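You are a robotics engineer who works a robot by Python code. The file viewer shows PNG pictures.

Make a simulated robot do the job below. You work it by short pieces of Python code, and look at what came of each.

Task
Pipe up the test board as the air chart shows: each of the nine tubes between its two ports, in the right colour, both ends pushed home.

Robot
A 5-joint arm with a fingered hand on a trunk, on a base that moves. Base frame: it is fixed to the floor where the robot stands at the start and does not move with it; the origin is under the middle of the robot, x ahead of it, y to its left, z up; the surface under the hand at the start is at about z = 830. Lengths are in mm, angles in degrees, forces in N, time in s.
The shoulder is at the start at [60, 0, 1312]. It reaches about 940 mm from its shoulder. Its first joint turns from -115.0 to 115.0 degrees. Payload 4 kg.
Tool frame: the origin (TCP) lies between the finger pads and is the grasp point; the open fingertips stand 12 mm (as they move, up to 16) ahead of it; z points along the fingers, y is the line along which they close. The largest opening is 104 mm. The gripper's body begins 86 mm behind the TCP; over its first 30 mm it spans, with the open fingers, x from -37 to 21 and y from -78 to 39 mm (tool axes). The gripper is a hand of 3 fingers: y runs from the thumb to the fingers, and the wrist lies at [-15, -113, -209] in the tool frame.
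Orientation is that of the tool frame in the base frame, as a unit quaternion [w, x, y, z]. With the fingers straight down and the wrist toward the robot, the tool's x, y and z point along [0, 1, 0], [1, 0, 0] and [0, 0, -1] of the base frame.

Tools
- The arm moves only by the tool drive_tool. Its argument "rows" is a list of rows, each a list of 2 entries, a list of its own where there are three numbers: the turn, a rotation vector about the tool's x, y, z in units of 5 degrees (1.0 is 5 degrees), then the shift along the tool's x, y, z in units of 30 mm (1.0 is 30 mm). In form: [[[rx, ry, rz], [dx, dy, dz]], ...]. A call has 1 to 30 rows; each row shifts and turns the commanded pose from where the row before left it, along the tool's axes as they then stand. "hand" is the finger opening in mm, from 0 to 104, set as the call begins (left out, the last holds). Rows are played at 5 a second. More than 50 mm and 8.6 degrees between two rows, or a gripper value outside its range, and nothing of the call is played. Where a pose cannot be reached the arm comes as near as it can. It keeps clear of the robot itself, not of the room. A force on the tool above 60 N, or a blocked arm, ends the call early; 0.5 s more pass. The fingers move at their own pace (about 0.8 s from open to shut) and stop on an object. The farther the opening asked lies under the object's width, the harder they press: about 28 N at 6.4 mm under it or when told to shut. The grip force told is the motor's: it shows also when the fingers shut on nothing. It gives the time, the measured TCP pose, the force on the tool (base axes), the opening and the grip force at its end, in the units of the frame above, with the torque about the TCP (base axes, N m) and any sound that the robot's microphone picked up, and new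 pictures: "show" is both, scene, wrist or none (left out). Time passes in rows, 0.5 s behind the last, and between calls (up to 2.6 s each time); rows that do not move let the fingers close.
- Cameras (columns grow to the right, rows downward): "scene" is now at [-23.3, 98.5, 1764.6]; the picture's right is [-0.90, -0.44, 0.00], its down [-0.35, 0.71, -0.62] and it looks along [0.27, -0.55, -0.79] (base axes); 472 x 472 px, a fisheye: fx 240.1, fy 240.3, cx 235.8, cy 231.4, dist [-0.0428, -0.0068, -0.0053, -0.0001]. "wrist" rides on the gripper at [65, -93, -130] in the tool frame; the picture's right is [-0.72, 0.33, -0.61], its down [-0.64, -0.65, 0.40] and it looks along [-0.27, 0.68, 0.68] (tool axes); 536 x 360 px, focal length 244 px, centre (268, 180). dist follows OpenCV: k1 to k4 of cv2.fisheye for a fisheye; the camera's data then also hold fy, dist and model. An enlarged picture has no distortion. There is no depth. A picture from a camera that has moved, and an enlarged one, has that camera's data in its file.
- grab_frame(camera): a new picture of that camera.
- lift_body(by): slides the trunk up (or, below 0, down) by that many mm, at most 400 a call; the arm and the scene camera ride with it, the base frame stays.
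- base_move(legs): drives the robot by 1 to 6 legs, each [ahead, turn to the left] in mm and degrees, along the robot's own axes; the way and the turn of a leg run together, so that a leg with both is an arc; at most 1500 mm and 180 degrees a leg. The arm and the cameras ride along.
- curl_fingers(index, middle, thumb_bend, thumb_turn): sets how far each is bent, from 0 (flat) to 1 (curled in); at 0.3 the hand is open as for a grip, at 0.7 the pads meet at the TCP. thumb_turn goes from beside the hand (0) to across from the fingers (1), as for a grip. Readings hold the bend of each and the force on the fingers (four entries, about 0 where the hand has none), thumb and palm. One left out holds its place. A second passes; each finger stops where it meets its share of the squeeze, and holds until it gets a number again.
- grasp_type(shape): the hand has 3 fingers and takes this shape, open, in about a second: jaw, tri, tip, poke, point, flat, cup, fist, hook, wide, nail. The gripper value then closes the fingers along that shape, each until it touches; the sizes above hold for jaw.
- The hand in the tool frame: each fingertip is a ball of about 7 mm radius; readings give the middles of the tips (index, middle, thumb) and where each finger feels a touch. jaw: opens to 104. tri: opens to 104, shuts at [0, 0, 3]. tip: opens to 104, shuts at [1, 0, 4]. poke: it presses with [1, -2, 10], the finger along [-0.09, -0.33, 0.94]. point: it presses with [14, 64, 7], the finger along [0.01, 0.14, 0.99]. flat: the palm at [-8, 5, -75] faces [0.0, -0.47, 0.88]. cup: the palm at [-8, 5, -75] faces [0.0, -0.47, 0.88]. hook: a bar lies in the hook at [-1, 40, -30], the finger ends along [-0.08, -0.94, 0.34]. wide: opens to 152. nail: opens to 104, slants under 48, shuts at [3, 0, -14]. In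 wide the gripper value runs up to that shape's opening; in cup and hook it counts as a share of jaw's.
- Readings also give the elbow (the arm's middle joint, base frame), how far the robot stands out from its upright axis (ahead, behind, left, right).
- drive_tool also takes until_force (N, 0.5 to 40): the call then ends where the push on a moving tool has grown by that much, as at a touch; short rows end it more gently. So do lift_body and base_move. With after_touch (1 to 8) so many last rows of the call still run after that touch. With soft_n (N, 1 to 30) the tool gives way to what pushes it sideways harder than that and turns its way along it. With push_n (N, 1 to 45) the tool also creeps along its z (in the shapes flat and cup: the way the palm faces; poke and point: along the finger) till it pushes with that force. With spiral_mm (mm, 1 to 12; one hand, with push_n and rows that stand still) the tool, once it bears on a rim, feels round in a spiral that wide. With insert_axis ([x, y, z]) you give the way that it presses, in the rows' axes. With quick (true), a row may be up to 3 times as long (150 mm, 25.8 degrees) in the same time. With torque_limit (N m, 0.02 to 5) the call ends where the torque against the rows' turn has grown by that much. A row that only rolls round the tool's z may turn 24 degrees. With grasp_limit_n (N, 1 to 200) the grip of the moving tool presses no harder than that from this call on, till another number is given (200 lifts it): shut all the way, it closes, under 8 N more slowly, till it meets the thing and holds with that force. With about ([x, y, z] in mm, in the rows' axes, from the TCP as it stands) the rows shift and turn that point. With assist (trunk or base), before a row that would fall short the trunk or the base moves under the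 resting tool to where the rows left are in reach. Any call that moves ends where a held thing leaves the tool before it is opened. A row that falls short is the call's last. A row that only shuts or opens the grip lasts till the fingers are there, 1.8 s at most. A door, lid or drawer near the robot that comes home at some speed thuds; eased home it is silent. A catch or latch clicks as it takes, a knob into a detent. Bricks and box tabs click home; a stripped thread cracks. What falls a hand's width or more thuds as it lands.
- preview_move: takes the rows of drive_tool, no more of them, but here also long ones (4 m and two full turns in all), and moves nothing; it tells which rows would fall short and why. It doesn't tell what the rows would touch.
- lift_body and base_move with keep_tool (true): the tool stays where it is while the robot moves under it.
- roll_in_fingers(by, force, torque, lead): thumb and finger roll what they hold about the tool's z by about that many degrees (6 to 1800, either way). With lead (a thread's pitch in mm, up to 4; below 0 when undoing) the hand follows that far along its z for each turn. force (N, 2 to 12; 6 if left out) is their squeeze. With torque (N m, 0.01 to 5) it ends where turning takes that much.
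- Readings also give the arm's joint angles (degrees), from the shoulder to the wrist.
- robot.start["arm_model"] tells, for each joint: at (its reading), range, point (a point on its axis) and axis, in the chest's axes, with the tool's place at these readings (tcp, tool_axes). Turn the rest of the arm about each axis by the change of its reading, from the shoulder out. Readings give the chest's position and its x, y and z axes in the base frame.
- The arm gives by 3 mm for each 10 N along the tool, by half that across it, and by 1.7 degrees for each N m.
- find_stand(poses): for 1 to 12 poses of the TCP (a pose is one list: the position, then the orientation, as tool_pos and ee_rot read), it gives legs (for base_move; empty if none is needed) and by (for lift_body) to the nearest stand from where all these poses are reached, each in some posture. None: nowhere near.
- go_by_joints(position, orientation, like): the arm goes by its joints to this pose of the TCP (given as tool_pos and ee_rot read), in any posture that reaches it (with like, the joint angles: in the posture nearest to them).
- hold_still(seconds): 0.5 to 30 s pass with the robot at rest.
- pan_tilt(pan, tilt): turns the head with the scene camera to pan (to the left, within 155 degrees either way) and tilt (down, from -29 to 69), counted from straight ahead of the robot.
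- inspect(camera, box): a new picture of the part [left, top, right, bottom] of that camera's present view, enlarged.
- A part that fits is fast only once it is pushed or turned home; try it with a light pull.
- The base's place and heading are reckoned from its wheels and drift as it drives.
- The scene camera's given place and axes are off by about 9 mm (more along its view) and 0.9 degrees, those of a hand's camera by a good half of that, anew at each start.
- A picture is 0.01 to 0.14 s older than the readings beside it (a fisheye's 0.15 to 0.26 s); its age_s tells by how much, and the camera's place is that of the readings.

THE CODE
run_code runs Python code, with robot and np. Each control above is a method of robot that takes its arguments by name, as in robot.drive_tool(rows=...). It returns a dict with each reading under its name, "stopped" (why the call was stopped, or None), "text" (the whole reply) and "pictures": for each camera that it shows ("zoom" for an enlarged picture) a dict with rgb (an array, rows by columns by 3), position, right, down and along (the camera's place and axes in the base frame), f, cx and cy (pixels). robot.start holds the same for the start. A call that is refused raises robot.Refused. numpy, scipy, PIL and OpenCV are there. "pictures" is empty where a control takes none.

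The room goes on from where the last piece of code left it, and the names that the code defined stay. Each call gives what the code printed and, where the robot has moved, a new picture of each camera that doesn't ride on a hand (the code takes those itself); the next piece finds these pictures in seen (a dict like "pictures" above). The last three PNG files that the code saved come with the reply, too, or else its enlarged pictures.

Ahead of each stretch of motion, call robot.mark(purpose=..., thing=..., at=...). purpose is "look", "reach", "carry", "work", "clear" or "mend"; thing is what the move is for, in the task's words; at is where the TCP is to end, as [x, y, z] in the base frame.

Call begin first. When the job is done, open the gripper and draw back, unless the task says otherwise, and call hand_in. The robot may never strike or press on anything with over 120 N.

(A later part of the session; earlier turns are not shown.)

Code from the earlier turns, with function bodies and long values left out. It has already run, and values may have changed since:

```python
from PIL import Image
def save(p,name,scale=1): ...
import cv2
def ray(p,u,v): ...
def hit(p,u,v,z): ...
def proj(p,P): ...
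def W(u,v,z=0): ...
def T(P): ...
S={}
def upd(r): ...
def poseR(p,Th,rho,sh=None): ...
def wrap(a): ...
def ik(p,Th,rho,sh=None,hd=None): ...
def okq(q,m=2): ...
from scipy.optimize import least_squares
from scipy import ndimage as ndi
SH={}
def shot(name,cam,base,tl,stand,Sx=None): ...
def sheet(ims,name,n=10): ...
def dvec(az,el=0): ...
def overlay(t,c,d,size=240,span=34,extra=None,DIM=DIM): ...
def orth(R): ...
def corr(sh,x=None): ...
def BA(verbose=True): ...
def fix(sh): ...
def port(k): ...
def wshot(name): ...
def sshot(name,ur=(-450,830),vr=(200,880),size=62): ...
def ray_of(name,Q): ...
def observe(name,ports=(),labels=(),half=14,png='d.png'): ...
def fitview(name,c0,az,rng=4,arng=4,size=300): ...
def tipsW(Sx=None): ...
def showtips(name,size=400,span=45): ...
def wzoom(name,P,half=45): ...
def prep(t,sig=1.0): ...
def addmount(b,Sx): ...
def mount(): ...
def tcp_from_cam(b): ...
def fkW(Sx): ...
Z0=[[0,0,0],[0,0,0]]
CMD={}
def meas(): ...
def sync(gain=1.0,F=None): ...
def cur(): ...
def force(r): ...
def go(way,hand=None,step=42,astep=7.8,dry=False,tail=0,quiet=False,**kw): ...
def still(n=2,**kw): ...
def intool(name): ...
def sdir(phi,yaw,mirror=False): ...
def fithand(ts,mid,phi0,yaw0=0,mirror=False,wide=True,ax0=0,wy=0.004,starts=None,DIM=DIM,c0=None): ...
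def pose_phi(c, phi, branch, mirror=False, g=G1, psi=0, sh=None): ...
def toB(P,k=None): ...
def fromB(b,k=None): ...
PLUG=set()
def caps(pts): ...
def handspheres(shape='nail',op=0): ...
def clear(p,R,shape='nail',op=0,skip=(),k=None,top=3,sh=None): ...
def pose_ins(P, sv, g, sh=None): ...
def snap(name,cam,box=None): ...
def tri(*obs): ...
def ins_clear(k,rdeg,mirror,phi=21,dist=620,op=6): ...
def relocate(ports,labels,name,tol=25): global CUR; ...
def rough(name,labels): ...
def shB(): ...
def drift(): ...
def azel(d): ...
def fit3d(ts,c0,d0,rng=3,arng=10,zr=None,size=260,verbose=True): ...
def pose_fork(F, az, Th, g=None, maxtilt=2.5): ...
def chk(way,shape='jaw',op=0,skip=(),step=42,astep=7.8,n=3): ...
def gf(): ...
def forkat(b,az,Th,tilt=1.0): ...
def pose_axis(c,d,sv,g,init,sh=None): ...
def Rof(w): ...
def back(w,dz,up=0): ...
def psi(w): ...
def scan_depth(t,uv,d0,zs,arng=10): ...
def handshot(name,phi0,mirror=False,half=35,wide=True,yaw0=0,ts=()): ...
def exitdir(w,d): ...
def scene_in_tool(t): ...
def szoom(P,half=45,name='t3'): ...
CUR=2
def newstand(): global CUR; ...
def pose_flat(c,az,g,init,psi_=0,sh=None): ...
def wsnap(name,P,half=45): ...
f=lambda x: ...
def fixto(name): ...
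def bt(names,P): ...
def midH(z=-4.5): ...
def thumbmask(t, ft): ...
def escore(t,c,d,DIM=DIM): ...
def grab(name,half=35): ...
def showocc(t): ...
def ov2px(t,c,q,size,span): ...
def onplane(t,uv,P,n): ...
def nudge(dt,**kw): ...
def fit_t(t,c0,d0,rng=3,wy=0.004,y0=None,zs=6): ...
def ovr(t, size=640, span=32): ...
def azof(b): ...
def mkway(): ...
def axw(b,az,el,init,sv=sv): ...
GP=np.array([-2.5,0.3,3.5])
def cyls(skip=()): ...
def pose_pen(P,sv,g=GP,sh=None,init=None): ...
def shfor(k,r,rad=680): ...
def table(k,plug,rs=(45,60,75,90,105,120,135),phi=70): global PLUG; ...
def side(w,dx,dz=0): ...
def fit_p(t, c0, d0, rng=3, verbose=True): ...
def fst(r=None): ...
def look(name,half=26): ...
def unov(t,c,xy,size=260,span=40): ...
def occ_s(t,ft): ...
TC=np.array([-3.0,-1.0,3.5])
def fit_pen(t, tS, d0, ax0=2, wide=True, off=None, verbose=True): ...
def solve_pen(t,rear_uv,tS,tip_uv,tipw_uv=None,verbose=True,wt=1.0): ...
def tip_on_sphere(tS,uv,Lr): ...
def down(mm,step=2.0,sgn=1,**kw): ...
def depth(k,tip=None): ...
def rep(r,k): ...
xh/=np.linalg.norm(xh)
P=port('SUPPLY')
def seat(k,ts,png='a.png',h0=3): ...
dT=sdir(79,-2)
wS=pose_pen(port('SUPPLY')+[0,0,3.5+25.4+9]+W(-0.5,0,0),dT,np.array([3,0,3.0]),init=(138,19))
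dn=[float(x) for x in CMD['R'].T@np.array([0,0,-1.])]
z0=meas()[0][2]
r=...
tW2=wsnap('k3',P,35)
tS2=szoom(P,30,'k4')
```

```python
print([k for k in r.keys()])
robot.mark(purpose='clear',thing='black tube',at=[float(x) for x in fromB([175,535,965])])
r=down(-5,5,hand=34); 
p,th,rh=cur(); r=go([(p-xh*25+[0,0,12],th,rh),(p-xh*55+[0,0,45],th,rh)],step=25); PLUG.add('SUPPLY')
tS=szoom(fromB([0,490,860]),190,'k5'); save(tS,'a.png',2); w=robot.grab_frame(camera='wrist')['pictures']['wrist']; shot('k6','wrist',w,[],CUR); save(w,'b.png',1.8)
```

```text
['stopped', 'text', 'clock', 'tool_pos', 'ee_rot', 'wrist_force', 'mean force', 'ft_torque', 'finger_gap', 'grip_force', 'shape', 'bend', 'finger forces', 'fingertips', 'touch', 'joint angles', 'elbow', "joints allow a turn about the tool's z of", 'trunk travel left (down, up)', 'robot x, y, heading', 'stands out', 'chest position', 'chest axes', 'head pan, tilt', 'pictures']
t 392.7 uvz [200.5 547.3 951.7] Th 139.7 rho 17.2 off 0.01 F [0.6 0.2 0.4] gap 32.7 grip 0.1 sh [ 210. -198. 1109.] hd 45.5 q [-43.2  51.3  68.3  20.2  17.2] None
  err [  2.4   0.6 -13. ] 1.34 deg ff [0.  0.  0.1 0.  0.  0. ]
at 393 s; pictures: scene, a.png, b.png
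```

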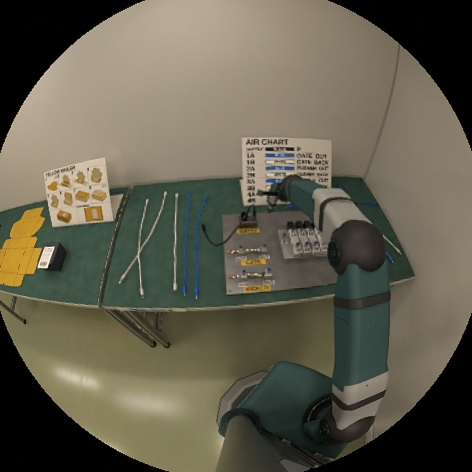

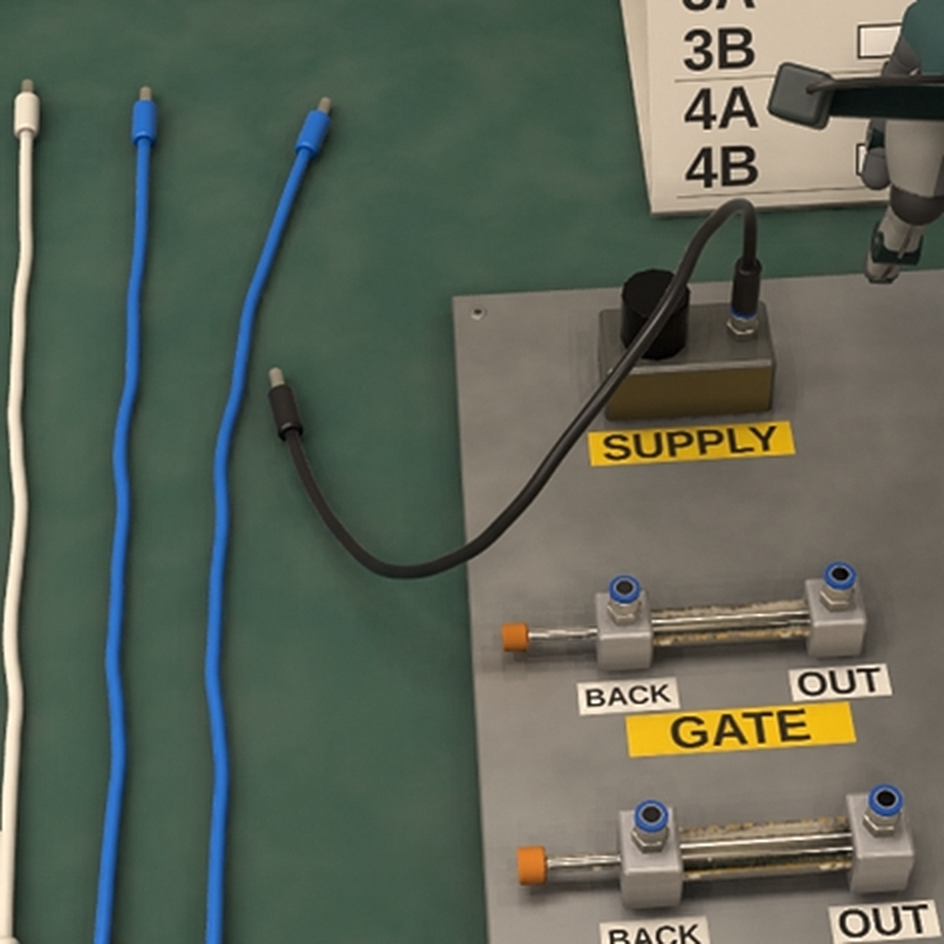

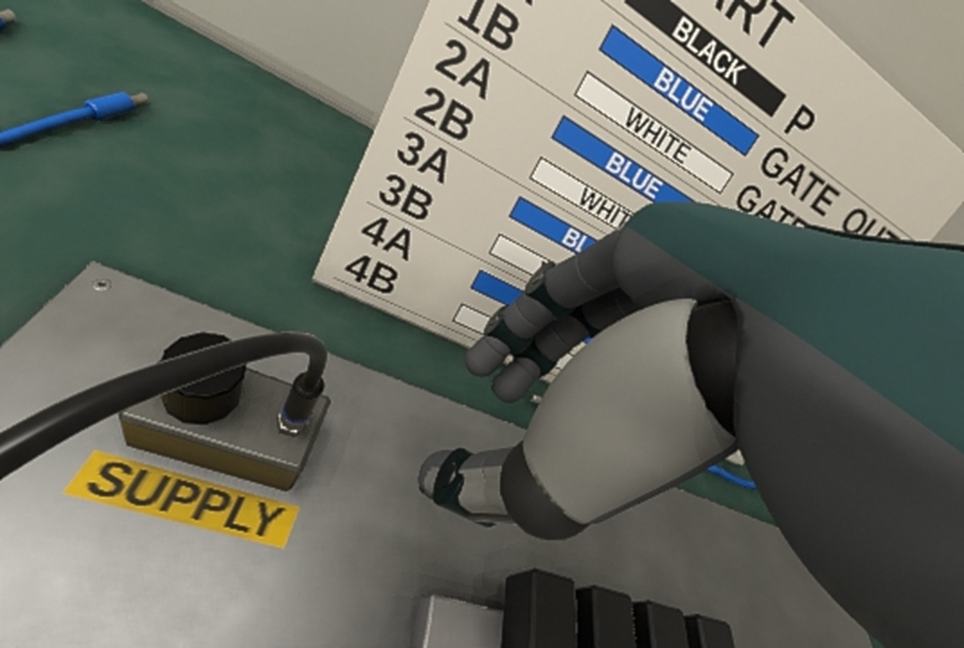

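```python
sync()
pts=[(748,255),(750,215),(738,203),(715,218),(690,262),(660,325),(620,385),(575,442),(535,492),(490,540),(450,562),(400,572),(355,548),(315,490),(293,440),(285,410),(276,370)]
Wp=fix(SH['k6'])['base']; wp=np.array([(312,385),(320,355),(305,342),(270,341),(200,353),(120,380),(50,418),(0,450)])/1.8
def poly_d(q,Pl):
    a,b=Pl[:-1],Pl[1:]; s=np.clip(((q-a)*(b-a)).sum(1)/((b-a)**2).sum(1),0,1); return np.linalg.norm(a+s[:,None]*(b-a)-q,axis=1).min()
for uv in pts:
    zs=np.arange(834,1000,1.); Q=np.array([hit(tS,uv[0]/2,uv[1]/2,z) for z in zs]); e=[poly_d(q,wp) for q in proj(Wp,Q)]; i=np.argmin(e)
    print(uv,toB(Q[i]).round(0),'%.1f'%e[i],'| flat',toB(hit(tS,uv[0]/2,uv[1]/2,835)).round(0))
def pen_opts(b,az,el,phis=(55,70),op=26,sh=None,yaws=(0,),show=True,mirs=(0,1),top=1):
    out=[]
    for phi in phis:
      for yaw in yaws:
        for mir in mirs:
            sv=sdir(phi,yaw,mir); d=dvec(az,el); got=[]
            for ini in [(T_,r_) for T_ in (120,170,230) for r_ in (-130,-50,50,130)]:
                def f(x):
                    R=poseR(x[2:],x[0],x[1],sh)[0]; return np.r_[(R@sv-d)*100,x[2:]+R@TC-fromB(b)]
                q=least_squares(f,np.r_[ini,fromB(b)]); x=q.x; x[1]=wrap(x[1])
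                if q.cost>0.1 or any(abs(x[0]-g[0])<1 and abs(wrap(x[1]-g[1]))<1 for g in got): continue
                got.append(x); R=poseR(x[2:],x[0],x[1],sh)[0]; qq=ik(x[2:],x[0],x[1],sh=sh); cl=clear(x[2:],R,'jaw',op,top=top)
                out.append((phi,yaw,mir,(x[2:],x[0],x[1]),okq(qq),cl))
                if show and (okq(qq) or show>1): print('phi',phi,'yaw',yaw,'M' if mir else 'N','Th,rho',x[:2].round(0),'y',np.round(azel(R[:,1])),'z',np.round(azel(R[:,2])),None if qq is None else qq.round(0),cl)
    return out
for az in (245,270,295):
    print('edge az',az); pen_opts([185,152,826],az,-12)
```

```text
(748, 255) [120. 559. 913.] 0.0 | flat [135. 636. 835.]
(750, 215) [116. 542. 954.] 0.0 | flat [139. 663. 835.]
(738, 203) [107. 524. 978.] 0.1 | flat [134. 672. 835.]
(715, 218) [ 97. 515. 980.] 0.1 | flat [122. 662. 835.]
(690, 262) [ 97. 574. 896.] 0.1 | flat [106. 633. 835.]
(660, 325) [ 88. 595. 834.] 10.3 | flat [ 88. 594. 835.]
(620, 385) [ 59. 494. 908.] 21.2 | flat [ 66. 558. 835.]
(575, 442) [ 41. 503. 862.] 18.5 | flat [ 43. 526. 835.]
(535, 492) [ 23. 500. 834.] 30.9 | flat [ 23. 499. 835.]
(490, 540) [  2. 475. 834.] 111.0 | flat [  2. 474. 835.]
(450, 562) [-15. 464. 834.] 172.0 | flat [-15. 464. 835.]
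(400, 572) [-37. 461. 834.] 233.0 | flat [-37. 460. 835.]
(355, 548) [-55. 475. 834.] 237.6 | flat [-55. 474. 835.]
(315, 490) [-73. 508. 834.] 198.5 | flat [-72. 507. 835.]
(293, 440) [-82. 538. 834.] 173.4 | flat [-82. 537. 835.]
(285, 410) [-86. 556. 834.] 162.5 | flat [-86. 555. 835.]
(276, 370) [-90. 580. 834.] 156.2 | flat [-90. 579. 835.]
edge az 245
phi 55 yaw 0 N Th,rho [211.  76.] y [-16. -38.] z [-142.  -37.] [-40.  45. 105.  61.  76.] [('index-table', 9.6)]
phi 55 yaw 0 M Th,rho [213. -14.] y [123. -68.] z [-80. -20.] [-46.  54.  94.  66. -14.] [('middle-table', -23.7)]
phi 70 yaw 0 N Th,rho [220.  63.] y [-13. -44.] z [-131.  -25.] [-40.  53.  95.  72.  63.] [('index-table', -10.3)]
phi 70 yaw 0 M Th,rho [222.   7.] y [ 63. -78.] z [-95. -11.] [-44.  59.  87.  76.   7.] [('index-table', -30.5)]
edge az 270
phi 55 yaw 0 N Th,rho [209.  45.] y [ 17. -53.] z [-123.  -29.] [-41.  47. 103.  59.  45.] [('index-table', -14.2)]
phi 55 yaw 0 M Th,rho [209. -43.] y [163. -54.] z [-57. -29.] [-49.  50.  99.  61. -43.] [('middle-table', -10.6)]
phi 70 yaw 0 N Th,rho [217.  27.] y [ 27. -65.] z [-110.  -19.] [-42.  54.  94.  69.  27.] [('index-table', -25.4)]
phi 70 yaw 0 M Th,rho [217. -27.] y [152. -65.] z [-70. -19.] [-48.  56.  91.  70. -27.] [('middle-table', -24.0)]
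edge az 295
phi 55 yaw 0 N Th,rho [213.  14.] y [ 57. -68.] z [-100.  -20.] [-43.  53.  95.  65.  14.] [('index-table', -24.8)]
phi 55 yaw 0 M Th,rho [211. -72.] y [-165.  -40.] z [-37. -36.] [-52.  49. 100.  62. -72.] [('palm-table', 13.1)]
phi 70 yaw 0 N Th,rho [222.  -6.] y [115. -78.] z [-85. -11.] [-45.  60.  86.  76.  -6.] [('middle-table', -29.0)]
phi 70 yaw 0 M Th,rho [220. -59.] y [-168.  -46.] z [-49. -25.] [-51.  56.  91.  73. -59.] [('middle-table', -8.1)]
at 393 s; pictures: none, as the robot has not moved
```

```python
def hitplane(t,uv,P0,az):
    n=dvec(az+90); d=ray(t,*uv); return t['position']+d*((P0-t['position'])@n)/(d@n)
for az in (213,220,228):
    C=np.array([hitplane(tS,(a/2,b/2),port('SUPPLY'),az) for a,b in pts[:10]]); e=[poly_d(q,proj(Wp,C)) for q in wp]
    print(az,np.round(e,1)); print(toB(C).round(0).tolist())
pen_opts([50,497,890],212,-45,phis=(55,68),op=36,top=2);
```

```text
213 [ 6.2  2.6  4.9  4.8  9.2 24.8 24.3 19.2]
[[118.0, 550.0, 923.0], [117.0, 549.0, 947.0], [111.0, 545.0, 958.0], [101.0, 538.0, 957.0], [91.0, 531.0, 940.0], [78.0, 522.0, 912.0], [61.0, 510.0, 890.0], [41.0, 496.0, 871.0], [23.0, 484.0, 854.0], [2.0, 470.0, 841.0]]
220 [ 6.1  2.8  4.1  4.1  7.7 22.4 24.  20.8]
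[[118.0, 549.0, 923.0], [117.0, 549.0, 947.0], [111.0, 543.0, 960.0], [100.0, 533.0, 962.0], [90.0, 524.0, 947.0], [77.0, 513.0, 922.0], [59.0, 497.0, 904.0], [39.0, 479.0, 891.0], [22.0, 464.0, 879.0], [2.0, 446.0, 871.0]]
228 [ 6.   3.1  2.8  3.   5.3 17.2 23.  20.3]
[[118.0, 549.0, 924.0], [117.0, 548.0, 948.0], [110.0, 540.0, 963.0], [99.0, 526.0, 969.0], [88.0, 513.0, 958.0], [75.0, 498.0, 938.0], [57.0, 477.0, 927.0], [37.0, 454.0, 921.0], [20.0, 434.0, 916.0], [1.0, 412.0, 916.0]]
phi 55 yaw 0 N Th,rho [171. 108.] y [ -3. -39.] z [160. -49.] [-53.  62.  52.  56. 108.] [('index-supply', 19.9), ('middle-board', 20.9)]
at 393 s; pictures: none, as the robot has not moved
```

```python
w=robot.grab_frame(camera='wrist')['pictures']['wrist']; shot('k6','wrist',w,[],CUR); Wp=fix(SH['k6'])['base']
tS=szoom(fromB([0,490,860]),190,'k5')
from scipy.interpolate import CubicSpline
def chain(P0,ang,Ls):
    # ang: (az,el) per piece, in degrees
    D=np.array([dvec(a,e) for a,e in ang]); return np.vstack([P0,P0+np.cumsum(D*Ls[:,None],0)])
def dense(Pl,n=6):
    s=np.r_[0,np.cumsum(np.linalg.norm(np.diff(Pl,axis=0),axis=1))]; return CubicSpline(s,Pl)(np.linspace(0,s[-1],n*len(Pl)))
def fitcurve(X0,views,Ltot,fix0=None,ends=(),zmin=lambda B:np.where((B[:,0]>-7)&(B[:,0]<610)&(B[:,1]>247)&(B[:,1]<615),844.3,np.where(B[:,1]>207,834.5,0)),wb=0.08,flat=None):
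    n=len(X0); seg=Ltot/(n-1)
    def f(x):
        X=x.reshape(-1,3); r=[(np.linalg.norm(np.diff(X,axis=0),axis=1)-seg)*0.7,(np.diff(X,2,axis=0)*wb).ravel(),(np.diff(X,3,axis=0)*wb).ravel()]
        B=toB(X); r.append(np.minimum(B[:,2]-zmin(B),0))
        if flat is not None: r.append((B[flat:,2]-zmin(B)[flat:])*0.3)
        if fix0 is not None: r.append(((X[:len(fix0)]-fix0)*2).ravel())
        Dn=dense(X,4)
        for t,uvs in views:
            ok=(Dn-t['position'])@t['along']>15; Pp=proj(t,Dn[ok]); k=np.linalg.norm(Dn.mean(0)-t['position'])/t['f']; r.append(np.array([poly_d(np.array(q),Pp) for q in uvs])*k)
        for t,uv,i in ends: r.append((proj(t,X[i])-uv)*np.linalg.norm(X[i]-t['position'])/t['f'])
        return np.concatenate(r)
    q=least_squares(f,X0.ravel(),max_nfev=60); print('cost %.1f'%q.cost); return q.x.reshape(-1,3)
def resamp(Pl,n):
    s=np.r_[0,np.cumsum(np.linalg.norm(np.diff(Pl,axis=0),axis=1))]; return np.array([np.interp(np.linspace(0,s[-1],n),s,Pl[:,i]) for i in range(3)]).T
C=np.vstack([port('SUPPLY'),[hitplane(tS,(a/2,b/2),port('SUPPLY'),218) for a,b in pts[:9]],[hit(tS,a/2,b/2,836) for a,b in pts[10:-1]]])
X0=resamp(C,20); print(np.linalg.norm(np.diff(C,axis=0),axis=1).sum())
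X=fitcurve(X0,[(tS,np.array(pts[:-1])/2),(Wp,wp)],479,fix0=np.array([port('SUPPLY'),port('SUPPLY')+[0,0,25.2]]),ends=[(tS,np.array(pts[-2])/2,-1)],flat=17)
print(toB(X).round(0).tolist())
def drawc(t,X,sc=2):
    im=cv2.resize(np.asarray(t['rgb']).astype('uint8'),None,fx=sc,fy=sc,interpolation=cv2.INTER_CUBIC); ok=(X-t['position'])@t['along']>15
    for q in proj(t,X[ok]): cv2.circle(im,tuple((q*sc).astype(int).tolist()),3,(255,0,0),-1)
    return im
Image.fromarray(drawc(tS,X,1.5)).save('a.png'); Image.fromarray(drawc(Wp,X,1.5)).save('b.png')
```

```text
404.3496132313599
cost 6.3
[[120.0, 551.0, 892.0], [120.0, 551.0, 918.0], [118.0, 548.0, 943.0], [113.0, 536.0, 964.0], [104.0, 520.0, 981.0], [91.0, 500.0, 991.0], [81.0, 477.0, 991.0], [69.0, 456.0, 982.0], [54.0, 441.0, 969.0], [38.0, 431.0, 952.0], [22.0, 425.0, 933.0], [8.0, 422.0, 912.0], [-7.0, 424.0, 892.0], [-23.0, 431.0, 874.0], [-38.0, 444.0, 858.0], [-51.0, 462.0, 846.0], [-62.0, 483.0, 839.0], [-72.0, 506.0, 835.0], [-80.0, 530.0, 834.0], [-86.0, 555.0, 835.0]]
at 393 s; pictures: a.png, b.png
```

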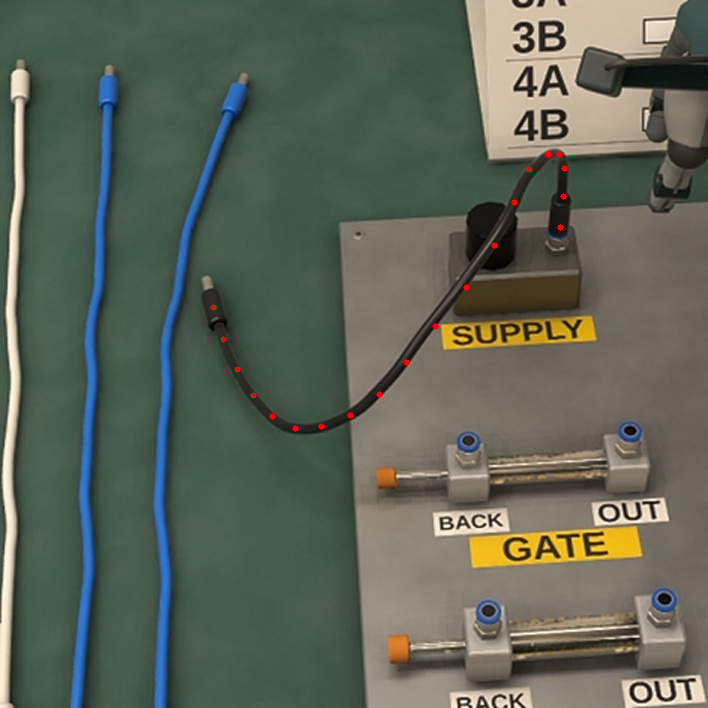

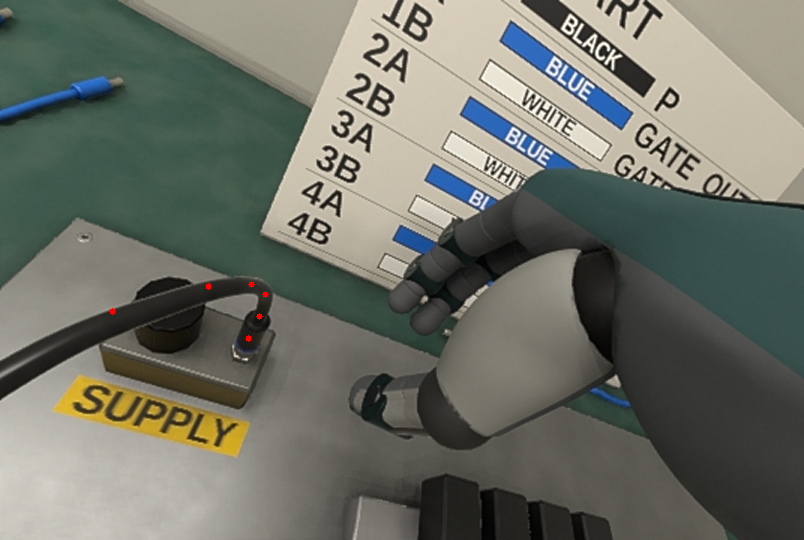

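```python
XB=toB(X)
for i in (11,12,13):
    az,el=azel(X[i+1]-X[i-1]); print(i,XB[i].round(0),round(az),round(el)); pen_opts(XB[i],az,el,phis=(55,66),op=36,top=2)
```

```text
11 [  8. 422. 912.] 180 -54
phi 55 yaw 0 N Th,rho [134.  99.] y [ 37. -30.] z [146. -29.] [-58.  40. 107. -14.  99.] [('middle-GB', 6.6), ('middle-gate', 19.4)]
phi 55 yaw 0 M Th,rho [132.  -0.] y [105.  11.] z [104. -79.] [-60.  40. 100.  -8.  -0.] [('thumb-gate', 33.5), ('thumb-GB', 34.8)]
phi 66 yaw 0 N Th,rho [196. 160.] y [-57. -22.] z [138. -67.] [-61.  68.  36.  92. 160.] [('index-GB', 14.2), ('index-gate', 26.0)]
phi 66 yaw 0 N Th,rho [144.  94.] y [ 34. -31.] z [153. -38.] [-57.  40. 100.   4.  94.] [('middle-GB', 10.1), ('middle-gate', 19.2)]
phi 66 yaw 0 M Th,rho [143.  21.] y [88. -2.] z [-175.  -78.] [-58.  42.  92.   9.  21.] [('thumb-gate', 41.0), ('thumb-GB', 46.1)]
12 [ -7. 424. 892.] 161 -49
phi 55 yaw 0 N Th,rho [116.  96.] y [ 47. -20.] z [143. -17.] [-59.  49. 110. -43.  96.] [('middle-GB', -7.4), ('middle-gate', 7.4)]
phi 55 yaw 0 M Th,rho [114.  -4.] y [111.  29.] z [101. -61.] [-61.  45. 108. -39.  -4.] [('thumb-gate', 3.9), ('thumb-board', 29.6)]
phi 66 yaw 0 N Th,rho [184. 166.] y [-59. -33.] z [123. -57.] [-62.  57.  60.  66. 166.] [('index-gate', 1.1), ('index-GB', 18.1)]
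phi 66 yaw 0 N Th,rho [126.  90.] y [ 46. -21.] z [147. -28.] [-59.  45. 108. -28.  90.] [('middle-GB', 1.8), ('middle-gate', 12.4)]
phi 66 yaw 0 M Th,rho [184.  90.] y [ 11. -37.] z [-161.  -53.] [-59.  64.  47.  73.  90.] [('middle-gate', 0.2), ('middle-GB', 9.0)]
phi 66 yaw 0 M Th,rho [124.  16.] y [92. 17.] z [132. -68.] [-60.  43. 104. -23.  16.] [('thumb-gate', 13.5), ('thumb-board', 36.3)]
13 [-23. 431. 874.] 146 -43
phi 55 yaw 0 N Th,rho [ 183. -165.] y [-84. -34.] z [ 94. -56.] [ -65.   62.   54.   67. -165.] [('index-gate', 3.7), ('index-board', 9.3)]
phi 55 yaw 0 N Th,rho [99. 88.] y [52. -4.] z [143.  -8.] [-60.  62. 105. -67.  88.] [('wrist-KB', -34.1), ('middle-GB', -17.1)]
phi 55 yaw 0 M Th,rho [ 97. -13.] y [123.  44.] z [ 97. -43.] [-63.  56. 107. -66. -13.] [('thumb-gate', 1.2), ('thumb-board', 5.5)]
phi 55 yaw 0 M Th,rho [183.  92.] y [ 11. -37.] z [-162.  -53.] [-60.  68.  43.  72.  92.] [('middle-gate', 1.3), ('index-board', 7.0)]
phi 66 yaw 0 N Th,rho [107.  81.] y [53. -3.] z [144. -19.] [-60.  56. 106. -55.  81.] [('wrist-KB', -9.6), ('palm-GB', -8.4)]
phi 66 yaw 0 M Th,rho [175. 100.] y [  9. -38.] z [180. -52.] [-60.  59.  61.  55. 100.] [('middle-gate', -0.4), ('middle-board', 6.4)]
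phi 66 yaw 0 M Th,rho [105.   5.] y [102.  37.] z [112. -52.] [-62.  52. 107. -53.   5.] [('thumb-gate', 8.9), ('thumb-board', 12.7)]
at 393 s; pictures: none, as the robot has not moved
```

```python
robot.mark(purpose='reach',thing='black tube',at=[float(x) for x in X[11]])
dC=(X[12]-X[10]); dC/=np.linalg.norm(dC); wC=pose_axis(X[11],dC,sdir(66,0,1),np.array([-2.5,0,3.5]),(143,21))
w1=side(wC,-38); 
way=[(fromB([170,490,1030]),141,18),(fromB([30,430,1035]),142,20),(fromB([-42,422,975]),143,21),w1]
chk(way,'jaw',36); r=go(way,hand=44)
w=robot.grab_frame(camera='wrist')['pictures']['wrist']; shot('k7','wrist',w,[],CUR); Wp=fix(SH['k7'])['base']
tS=szoom(fromB([0,470,880]),170,'k8')
Image.fromarray(drawc(tS,X,1.5)).save('a.png'); Image.fromarray(drawc(Wp,dense(X,2),2)).save('b.png')
```

```text
11 rows; least [(49.4, 'index-SUPPLYt', 3), (53.3, 'index-SUPPLYt', 0), (53.7, 'index-SUPPLYt', 1)] IK bad [] q end [-62.  42.  89.  12.  21.]
t 395.3 uvz [-11.  430.9 924.8] Th 143.2 rho 20.6 off -0.09 F [-0.6  0.1 -0.6] gap 41.9 grip 0.0 sh [ 210. -198. 1109.] hd 45.5 q [-61.4  42.3  88.9  12.1  20.6] None
  err [ 0.2 -1.9  0.3] 0.31 deg ff [0.1 0.  0.1 0.  0.  0. ]
at 395 s; pictures: scene, a.png, b.png
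```

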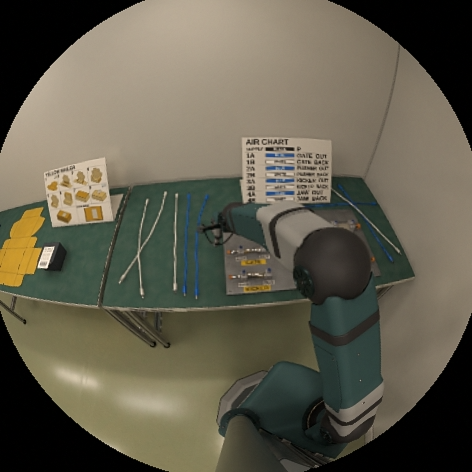

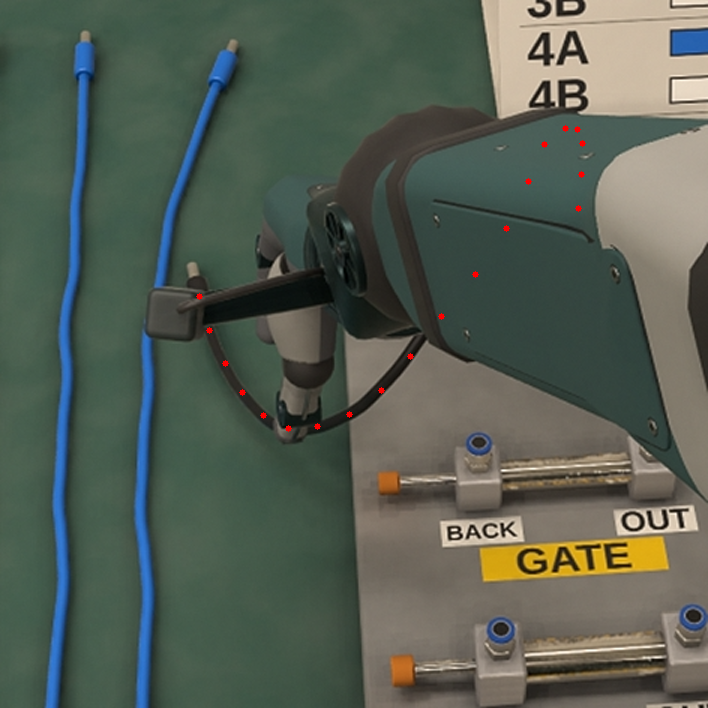

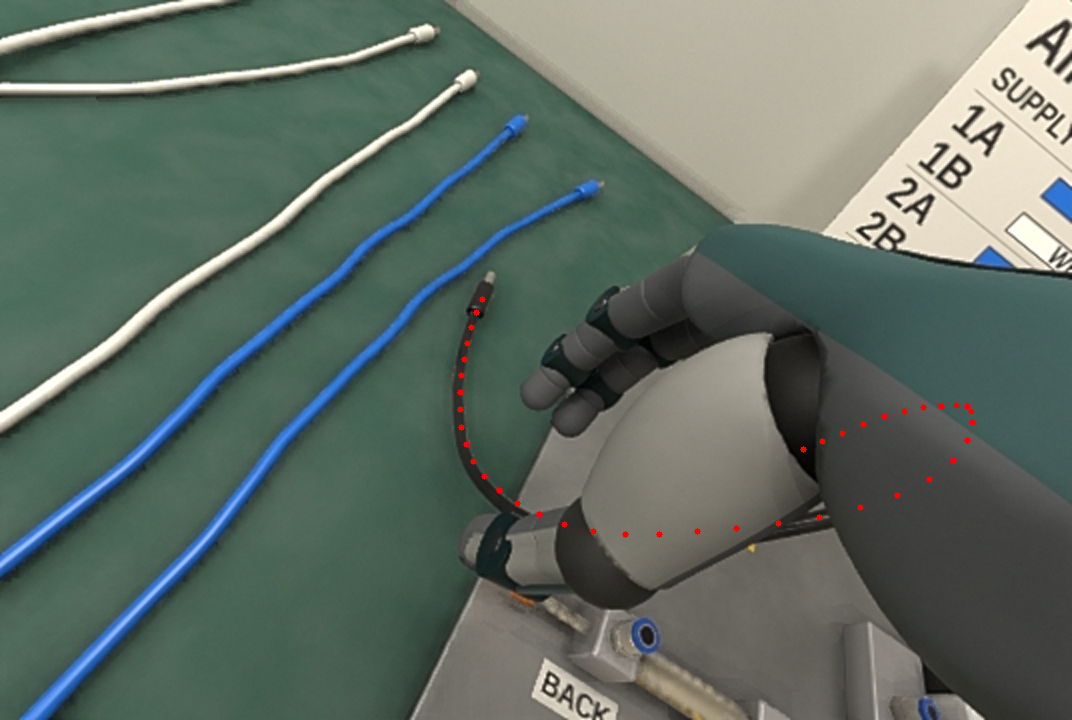

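```python
wC=pose_axis(X[11]+W(0,-1.5,-1),dC,sdir(66,0,1),np.array([-2.0,2,3.5]),(143,21))
r=go([wC],step=25,hand=36)
r=upd(robot.curl_fingers(index=0.69,middle=0.70,thumb_bend=0.60)); fst(r)
t,tS=look('g5',40)
sheet([overlay(x,GP+[0,0,8],None,600,sp) for x,sp in ((t,45),(tS,40))],'a.png',2)
```

```text
t 396.2 uvz [ 26.4 426.2 917. ] Th 143.0 rho 20.5 off 0.04 F [-0.5  0.   0.6] gap 35.8 grip 0.1 sh [ 210. -199. 1109.] hd 45.5 q [-58.5  41.1  93.1   8.8  20.6] None
  err [-0.7 -1.   0.9] 0.20 deg ff [0.  0.  0.  0.  0.1 0. ] 
t 397.1 bend [0.68, 0.69, 0.59, 1.0] tips [[6.2, 8.6, 4.2], [-11.3, 6.9, 4.3], [0.9, -21.2, 3.4]] ff [0.1, 0.1, 0.0, 0.1] gap 15.5 grip 0.1 ('', None)
at 397 s; pictures: scene, a.png
```

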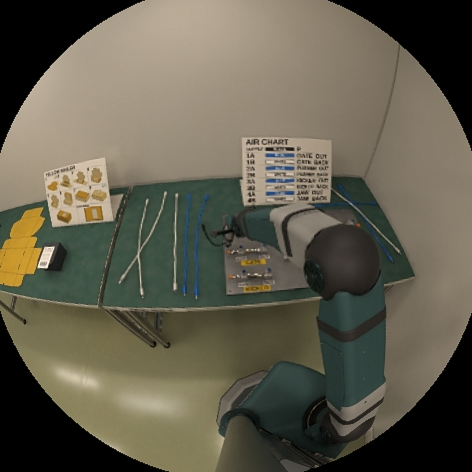

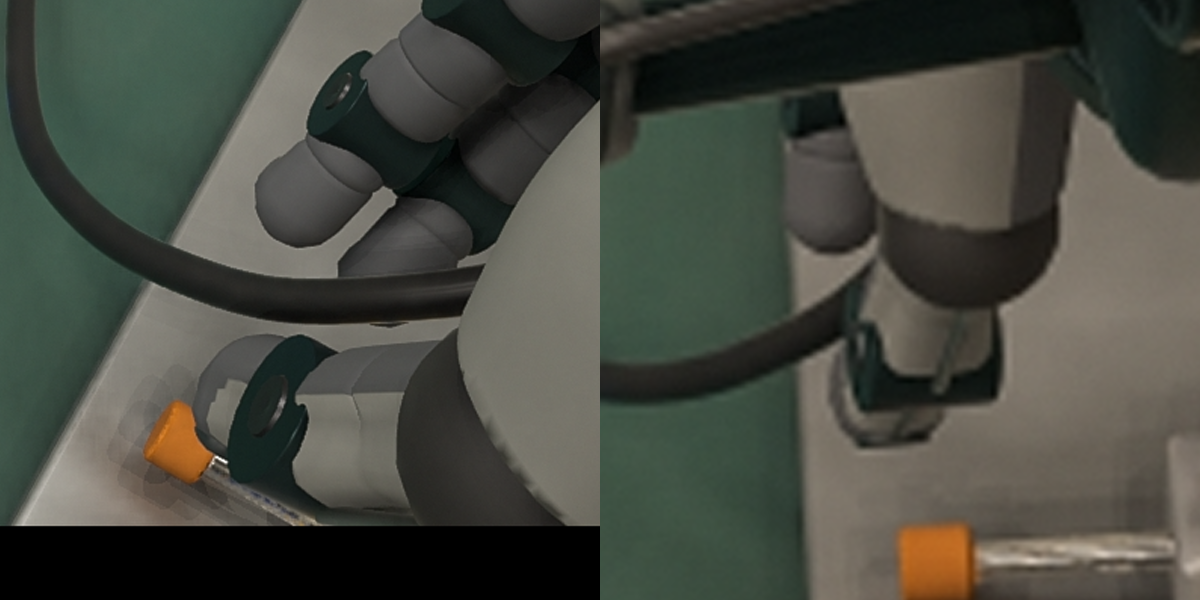

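```python
def match(tA,ptsA,tB,ptsB,rng):
    out=[]
    for uv in ptsA:
        d=ray(tA,*uv); Q=tA['position']+np.arange(rng[0],rng[1],0.5)[:,None]*d; e=[poly_d(q,np.array(ptsB)) for q in proj(tB,Q)]; i=np.argmin(e); out.append(Q[i]); print(Q[i].round(1),'%.1f'%e[i])
    return np.array(out)
g0=GP+[0,0,8]
A=[unov(t,g0,q,600,45) for q in [(100,224),(150,258),(200,281),(250,294),(300,299),(380,298),(470,289)]]
B_=[unov(tS,g0,q,600,40) for q in [(0,384),(50,384),(100,377),(180,346),(240,312),(275,285),(330,235)]]
Q=match(t,A,tS,B_,(120,260)); print(ray(t,*A[3]).round(2),ray(tS,*B_[3]).round(2))
p,R=meas(); print(((X[10:14]-p)@R).round(1))
```

```text
[22.2  5.5 38.4] 0.0
[16.8 -2.3 23.6] 0.0
[12.  -6.3 13.3] 0.1
[ 7.4 -7.5  6. ] 0.1
[ 3.3 -7.3 -0.4] 0.0
[ -2.1  -6.3 -10.6] 0.7
[  1.2 -14.5 -33.9] 20.2
[-0.34  0.49  0.8 ] [-0.15  0.62  0.77]
[[-12.    6.8 -19.7]
 [ -2.4   4.1   3.6]
 [  8.6   7.   26.1]
 [ 20.5  14.8  47. ]]
at 397 s; pictures: none, as the robot has not moved
```

```python
def autopts(t,X,half=9,dark=True,skip=()):
    # centre of the tube across the projected curve
    Dn=dense(X,3); ok=(Dn-t['position'])@t['along']>20; return Dn[ok]
tW5=fix(SH['g5w'])['tiles'][-1]; tS5=fix(SH['g5s'])['tiles'][-1]; t0=fix(SH['k5'])['tiles'][-1]
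A2=[unov(t,g0,q,600,45) for q in [(21,50),(27,120),(55,178),(100,224),(150,258),(200,281),(250,294),(300,299),(380,298),(470,289)]]
views=[(t0,np.array(pts[:-1])/2),(fix(SH['k6'])['base'],wp),(fix(SH['k7'])['base'],np.array([(478,312),(462,360),(457,410),(462,450),(480,485),(500,503),(525,515),(800,529),(828,522)])/2),(tW5,np.array(A2)),(tS5,np.array(B_[:5]))]
X2=fitcurve(X,views,479,fix0=np.array([port('SUPPLY'),port('SUPPLY')+[0,0,25.2]]),ends=[(t0,np.array(pts[-2])/2,-1)],flat=18,wb=0.05)
Dn=(dense(X2,5)-p)@R; i=np.argmin(np.abs(Dn[40:80,2]-3.5))+40; print(Dn[i-4:i+5:2].round(1))
for tt,uvs in views:
    D_=dense(X2,4); ok=(D_-tt['position'])@tt['along']>15; print(np.round([poly_d(np.array(q),proj(tt,D_[ok]))*np.linalg.norm(X2[11]-tt['position'])/tt['f'] for q in uvs],1))
# width of the tube in the hand picture
im=np.asarray(t['rgb']).astype(float).mean(-1)
for a in (5,6,7):
    u,v=A2[a]; col=im[int(v)-30:int(v)+30,int(u)]; dcol=np.diff(ndi.gaussian_filter1d(col,0.7)); w_=np.argmax(dcol[30:])+30-np.argmin(dcol[:30]); sl=np.arctan2(A2[a+1][1]-A2[a-1][1],A2[a+1][0]-A2[a-1][0]); dist=6*t['f']/(w_*np.cos(sl)); print(w_,dist,(t['position']+ray(t,u,v)*dist).round(1))
```

```text
cost 17.6
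[[  0.8 -11.3 -16.1]
 [  5.6 -12.6  -7.3]
 [  9.6 -11.7   1.5]
 [ 12.8  -8.6  10.3]
 [ 15.8  -4.4  18.9]]
[1.4 0.3 0.8 0.4 0.9 0.  0.1 0.  0.4 0.6 1.2 1.  0.3 0.4 0.3 0.1]
[1.6 0.7 0.3 0.2 0.1 0.2 0.  0.3]
[0.3 0.4 0.4 0.9 0.5 0.2 2.1 0.2 0.2]
[0.4 0.5 0.1 0.8 1.3 0.6 0.  0.3 0.1 0.5]
[0.1 0.1 0.6 0.5 0.6]
30 163.50521652155325 [13.2 -8.2 10.1]
30 156.31234166706096 [  9.5 -10.5   1.1]
30 153.9128064404222 [ 5.3 -9.9 -4.3]
at 397 s; pictures: none, as the robot has not moved
```

```python
X=X2
r=nudge([12.5,-10.5,0],step=12)
r=upd(robot.curl_fingers(index=0.695,middle=0.72,thumb_bend=0.71)); fst(r)
t,tS=look('g5',40)
sheet([overlay(x,GP+[0,0,8],None,600,sp) for x,sp in ((t,45),(tS,40))],'a.png',2)
```

```text
t 398.0 uvz [ 13.2 416.3 919.9] Th 143.1 rho 20.8 off 0.00 F [-0.9  0.9 -0.7] gap 15.5 grip 0.1 sh [ 210. -198. 1109.] hd 45.5 q [-59.7  40.   94.5   8.6  20.7] None
  err [-0.1 -0.4  0.5] 0.18 deg ff [0. 0. 0. 0. 0. 0.] 
t 399.1 bend [0.68, 0.71, 0.7, 1.0] tips [[5.9, 9.4, 5.9], [-11.2, 4.8, 0.7], [2.4, -8.8, 3.2]] ff [0.1, 0.0, 0.1, 0.0] gap 3.7 grip 0.2 ('', None)
at 399 s; pictures: scene, a.png
```

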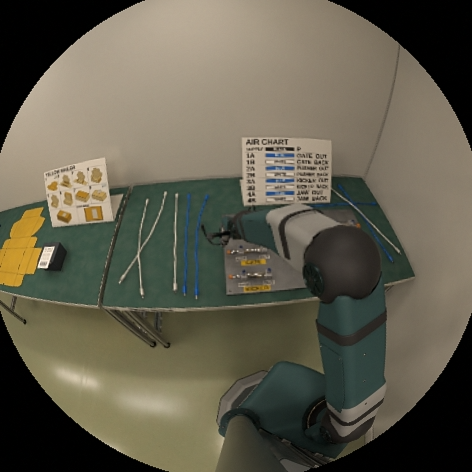

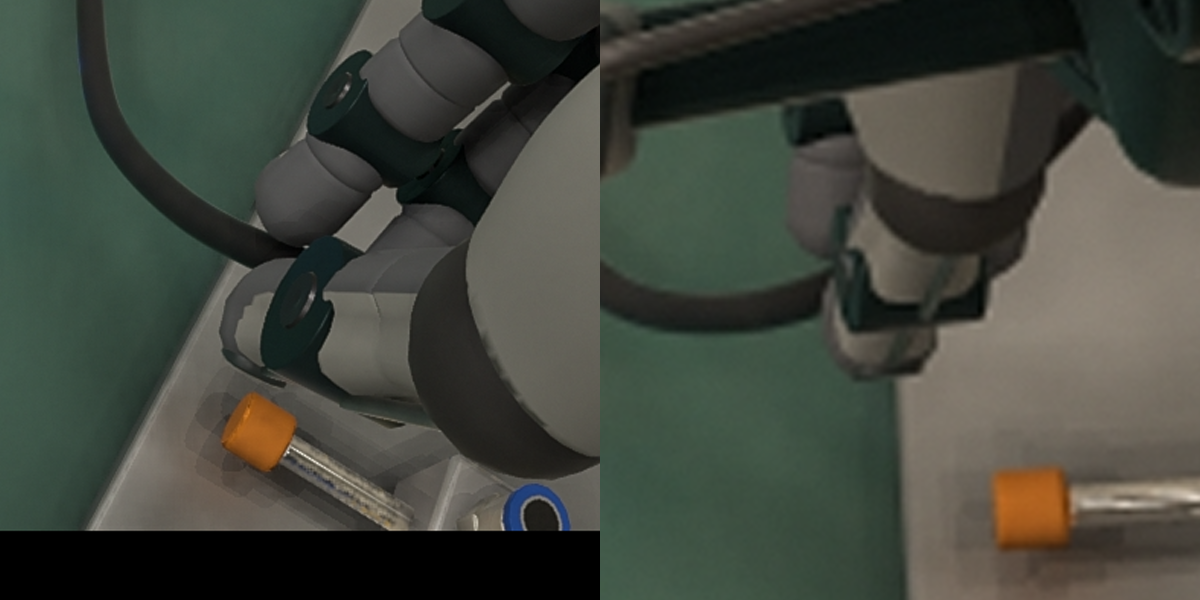

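```python
r=upd(robot.curl_fingers(index=0.70,middle=0.728,thumb_bend=0.73)); fst(r)
t,tS=look('g5',40)
sheet([overlay(x,GP+[0,0,8],None,600,sp) for x,sp in ((t,35),(tS,40))],'a.png',2)
```

```text
t 400.0 bend [0.68, 0.72, 0.71, 1.0] tips [[7.5, 10.2, 4.1], [-11.1, 3.1, 0.6], [2.1, -6.8, 3.3]] ff [0.0, 0.1, 0.0, 0.0] gap 2.3 grip 0.0 ('', None)
at 400 s; pictures: scene, a.png
```

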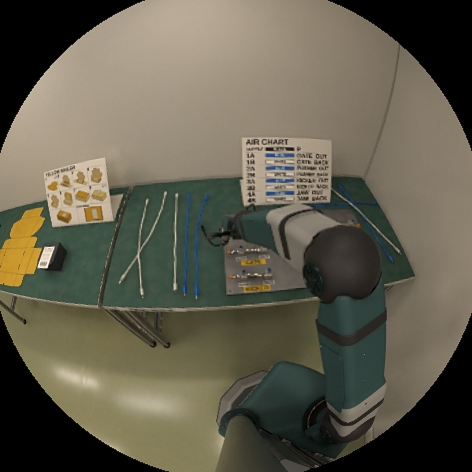

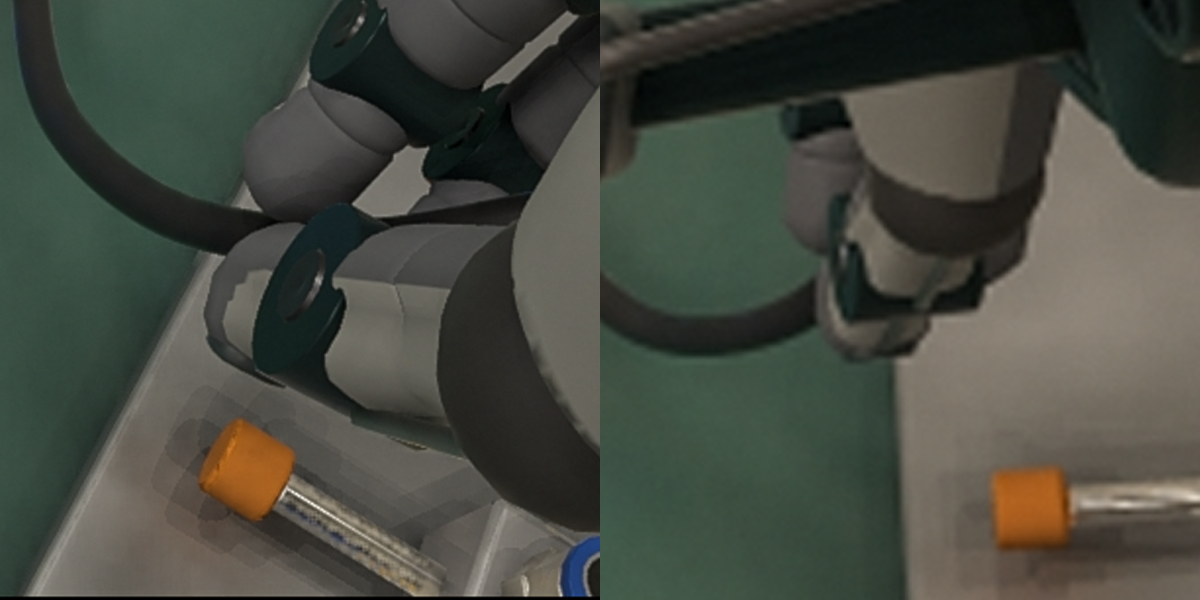

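```python
r=upd(robot.curl_fingers(index=0.722,middle=0.742,thumb_bend=0.742)); fst(r)
t,tS=look('g5',40)
sheet([overlay(x,GP+[0,0,8],None,600,sp) for x,sp in ((t,35),(tS,40))],'a.png',2)
```

```text
t 400.9 bend [0.68, 0.73, 0.71, 1.0] tips [[7.2, 8.7, 4.5], [-9.0, 0.2, -2.0], [2.9, -5.9, 1.8]] ff [0.1, 0.0, 0.0, 0.0] gap 1.2 grip 0.0 ('', None)
at 401 s; pictures: scene, a.png
```

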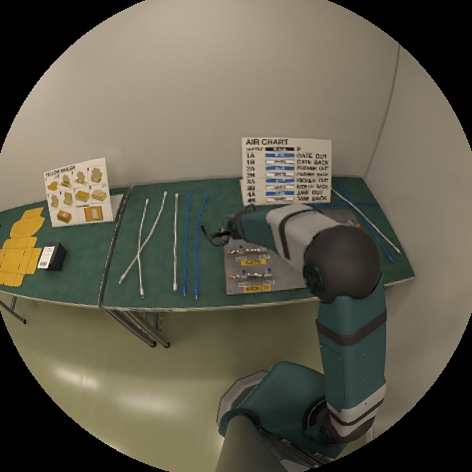

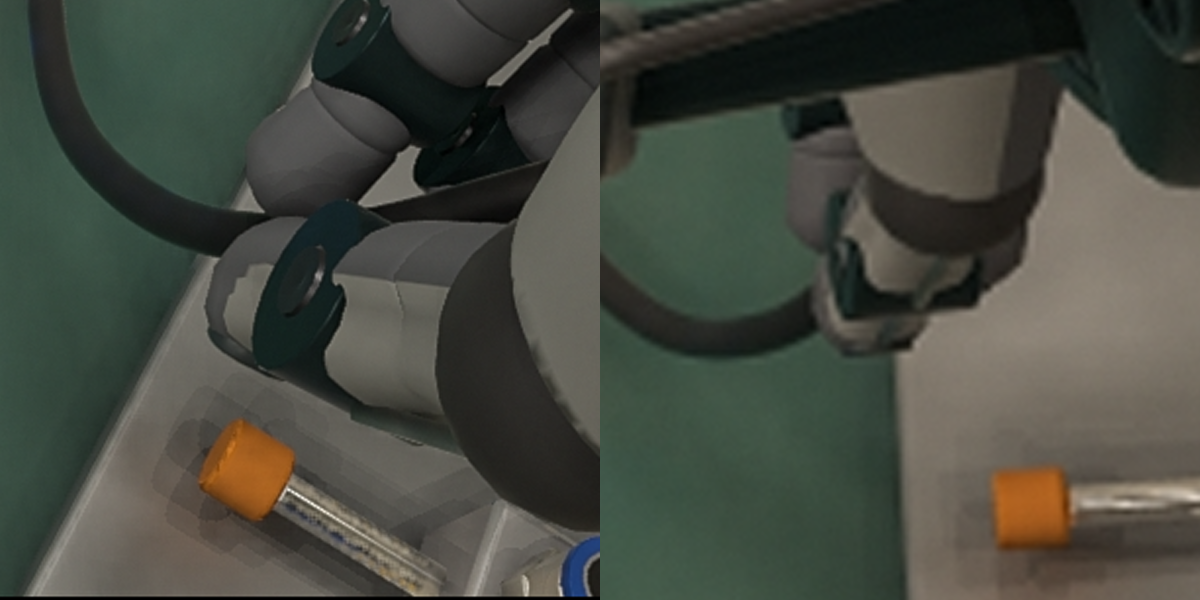

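```python
robot.mark(purpose='reach',thing='black tube free end',at=[float(x) for x in fromB([-38,180,985])])
svm=sdir(60,0,1); way=[]; ini=cur()[1:]
for b,az_,el in [((-15,380,960),205,-48),((-25,310,985),235,-28)]:
    w=pose_axis(fromB(b),dvec(az_,el),svm,TC,ini); ini=w[1:]; way.append(w); print(np.round(w[1:]),ik(*w).round(0))
for b,az_,el in [((-30,215,990),247,-8),((-38,180,985),247,-5)]:
    w=pose_axis(fromB(b),dvec(az_,el),svm,TC,ini); ini=w[1:]; print(np.round(w[1:]),ik(*w))
chk(way,'jaw',-8)
r=go(way,step=25,astep=6); print(T(force(r)).round(1)); fst(r)
tS=szoom(fromB([10,400,950]),200,'k9'); save(tS,'a.png',1.6); w=robot.grab_frame(camera='wrist')['pictures']['wrist']; shot('k10','wrist',w,[],CUR); save(w,'b.png',1.6)
```

```text
[165.  23.] [-61.  43.  75.  46.  23.]
Traceback (most recent call last):
  File "code153", line 4, in <module>
    w=pose_axis(fromB(b),dvec(az_,el),svm,TC,ini); ini=w[1:]; way.append(w); print(np.round(w[1:]),ik(*w).round(0))
                                                                                                   ^^^^^^^^^^^^
AttributeError: 'NoneType' object has no attribute 'round'
at 401 s; pictures: none, as the robot has not moved
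```

```python
ini=cur()[1:]
for b,az_,el in [((-15,380,960),205,-48),((-20,310,965),232,-42),((-22,260,965),243,-32),((-25,215,965),247,-22),((-30,180,960),247,-14),((0,165,960),253,-10),((60,150,960),262,-8),((120,145,960),270,-8),((200,150,960),281,-8)]:
    w=pose_axis(fromB(b),dvec(az_,el),svm,TC,ini); ini=w[1:]; q=ik(*w); R=Rof(w); print(b,np.round(w[1:]),None if q is None else q.round(0),'y',np.round(azel(R[:,1])),'z',np.round(azel(R[:,2])),'dist %.0f'%np.linalg.norm(fromB(b)-port('SUPPLY')-[0,0,25]),clear(w[0],R,'jaw',-8,top=1))
```

```text
(-15, 380, 960) [165.  23.] [-61.  43.  75.  46.  23.] y [ 87. -23.] z [-109.  -67.] dist 222 [('middle-gate', 82.8)]
(-20, 310, 965) [183.  17.] [-65.  46.  69.  68.  17.] y [ 92. -40.] z [-86. -50.] dist 282 [('middle-kicker', 86.2)]
(-22, 260, 965) [201.  19.] [-67.  52.  62.  86.  19.] y [ 85. -56.] z [-81. -33.] dist 327 [('middle-kicker', 89.5)]
(-25, 215, 965) [220.  27.] [-69.  61.  54. 105.  27.] y [ 49. -67.] z [-82. -15.] dist 369 [('middle-kicker', 84.4)]
(-30, 180, 960) [251.  48.] [-70.  80.  35. 137.  48.] y [ -8. -44.] z [-91.   7.] dist 402 [('palm-kicker', 52.6)]
(0, 165, 960) [233.  21.] [-69.  60.  63. 109.  21.] y [ 19. -73.] z [-78.  -2.] dist 406 [('palm-kicker', 71.1)]
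(60, 150, 960) [222.  -4.] [-64.  48.  83.  92.  -4.] y [127. -79.] z [-68. -11.] dist 407 [('palm-KB', 77.2)]
(120, 145, 960) [217. -25.] [-58.  41.  93.  84. -25.] y [161. -66.] z [-61. -18.] dist 408 [('palm-KB', 90.8)]
(200, 150, 960) [216. -54.] [-48.  38.  96.  82. -54.] y [-179.  -50.] z [-54. -26.] dist 411 [('palm-KO', 103.9)]
at 401 s; pictures: none, as the robot has not moved
```

```python
way=[(fromB([-5,390,965]),158,20),(fromB([10,315,980]),178,12),(fromB([40,245,975]),198,3)]
chk(way,'jaw',-8)
r=go(way,step=22,astep=6); print(T(force(r)).round(1)); fst(r)
tS=szoom(fromB([40,330,950]),200,'k9'); save(tS,'a.png',1.6); w=robot.grab_frame(camera='wrist')['pictures']['wrist']; shot('k10','wrist',w,[],CUR); save(w,'b.png',1.6)
```

```text
9 rows; least [(53.0, 'middle-GB', 0), (70.8, 'middle-GB', 1), (80.7, 'middle-KB', 6)] IK bad [] q end [-61.  43.  77.  78.   3.]
t 403.8 uvz [ 56.8 259.7 974.5] Th 198.0 rho 2.5 off 0.00 F [13.3 -9.4 -2.6] gap 0.1 grip 0.1 sh [ 210. -198. 1109.] hd 45.5 q [-61.   43.1  76.5  78.2   2.7] None
  err [ 1.6  5.6 -0.8] 0.17 deg ff [0.  0.  0.1 0.  0.  0. ] 
[ 3.1 16.  -2.6]
t 403.8 bend [0.71, 0.71, 0.73, 1.0] tips [[6.4, 4.5, 1.7], [-10.3, 7.4, 0.2], [2.2, -1.8, 1.0]] ff [0.0, 0.0, 0.0, 0.0] gap 0.1 grip 0.1 ('', None)
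at 405 s; pictures: scene, a.png, b.png
```

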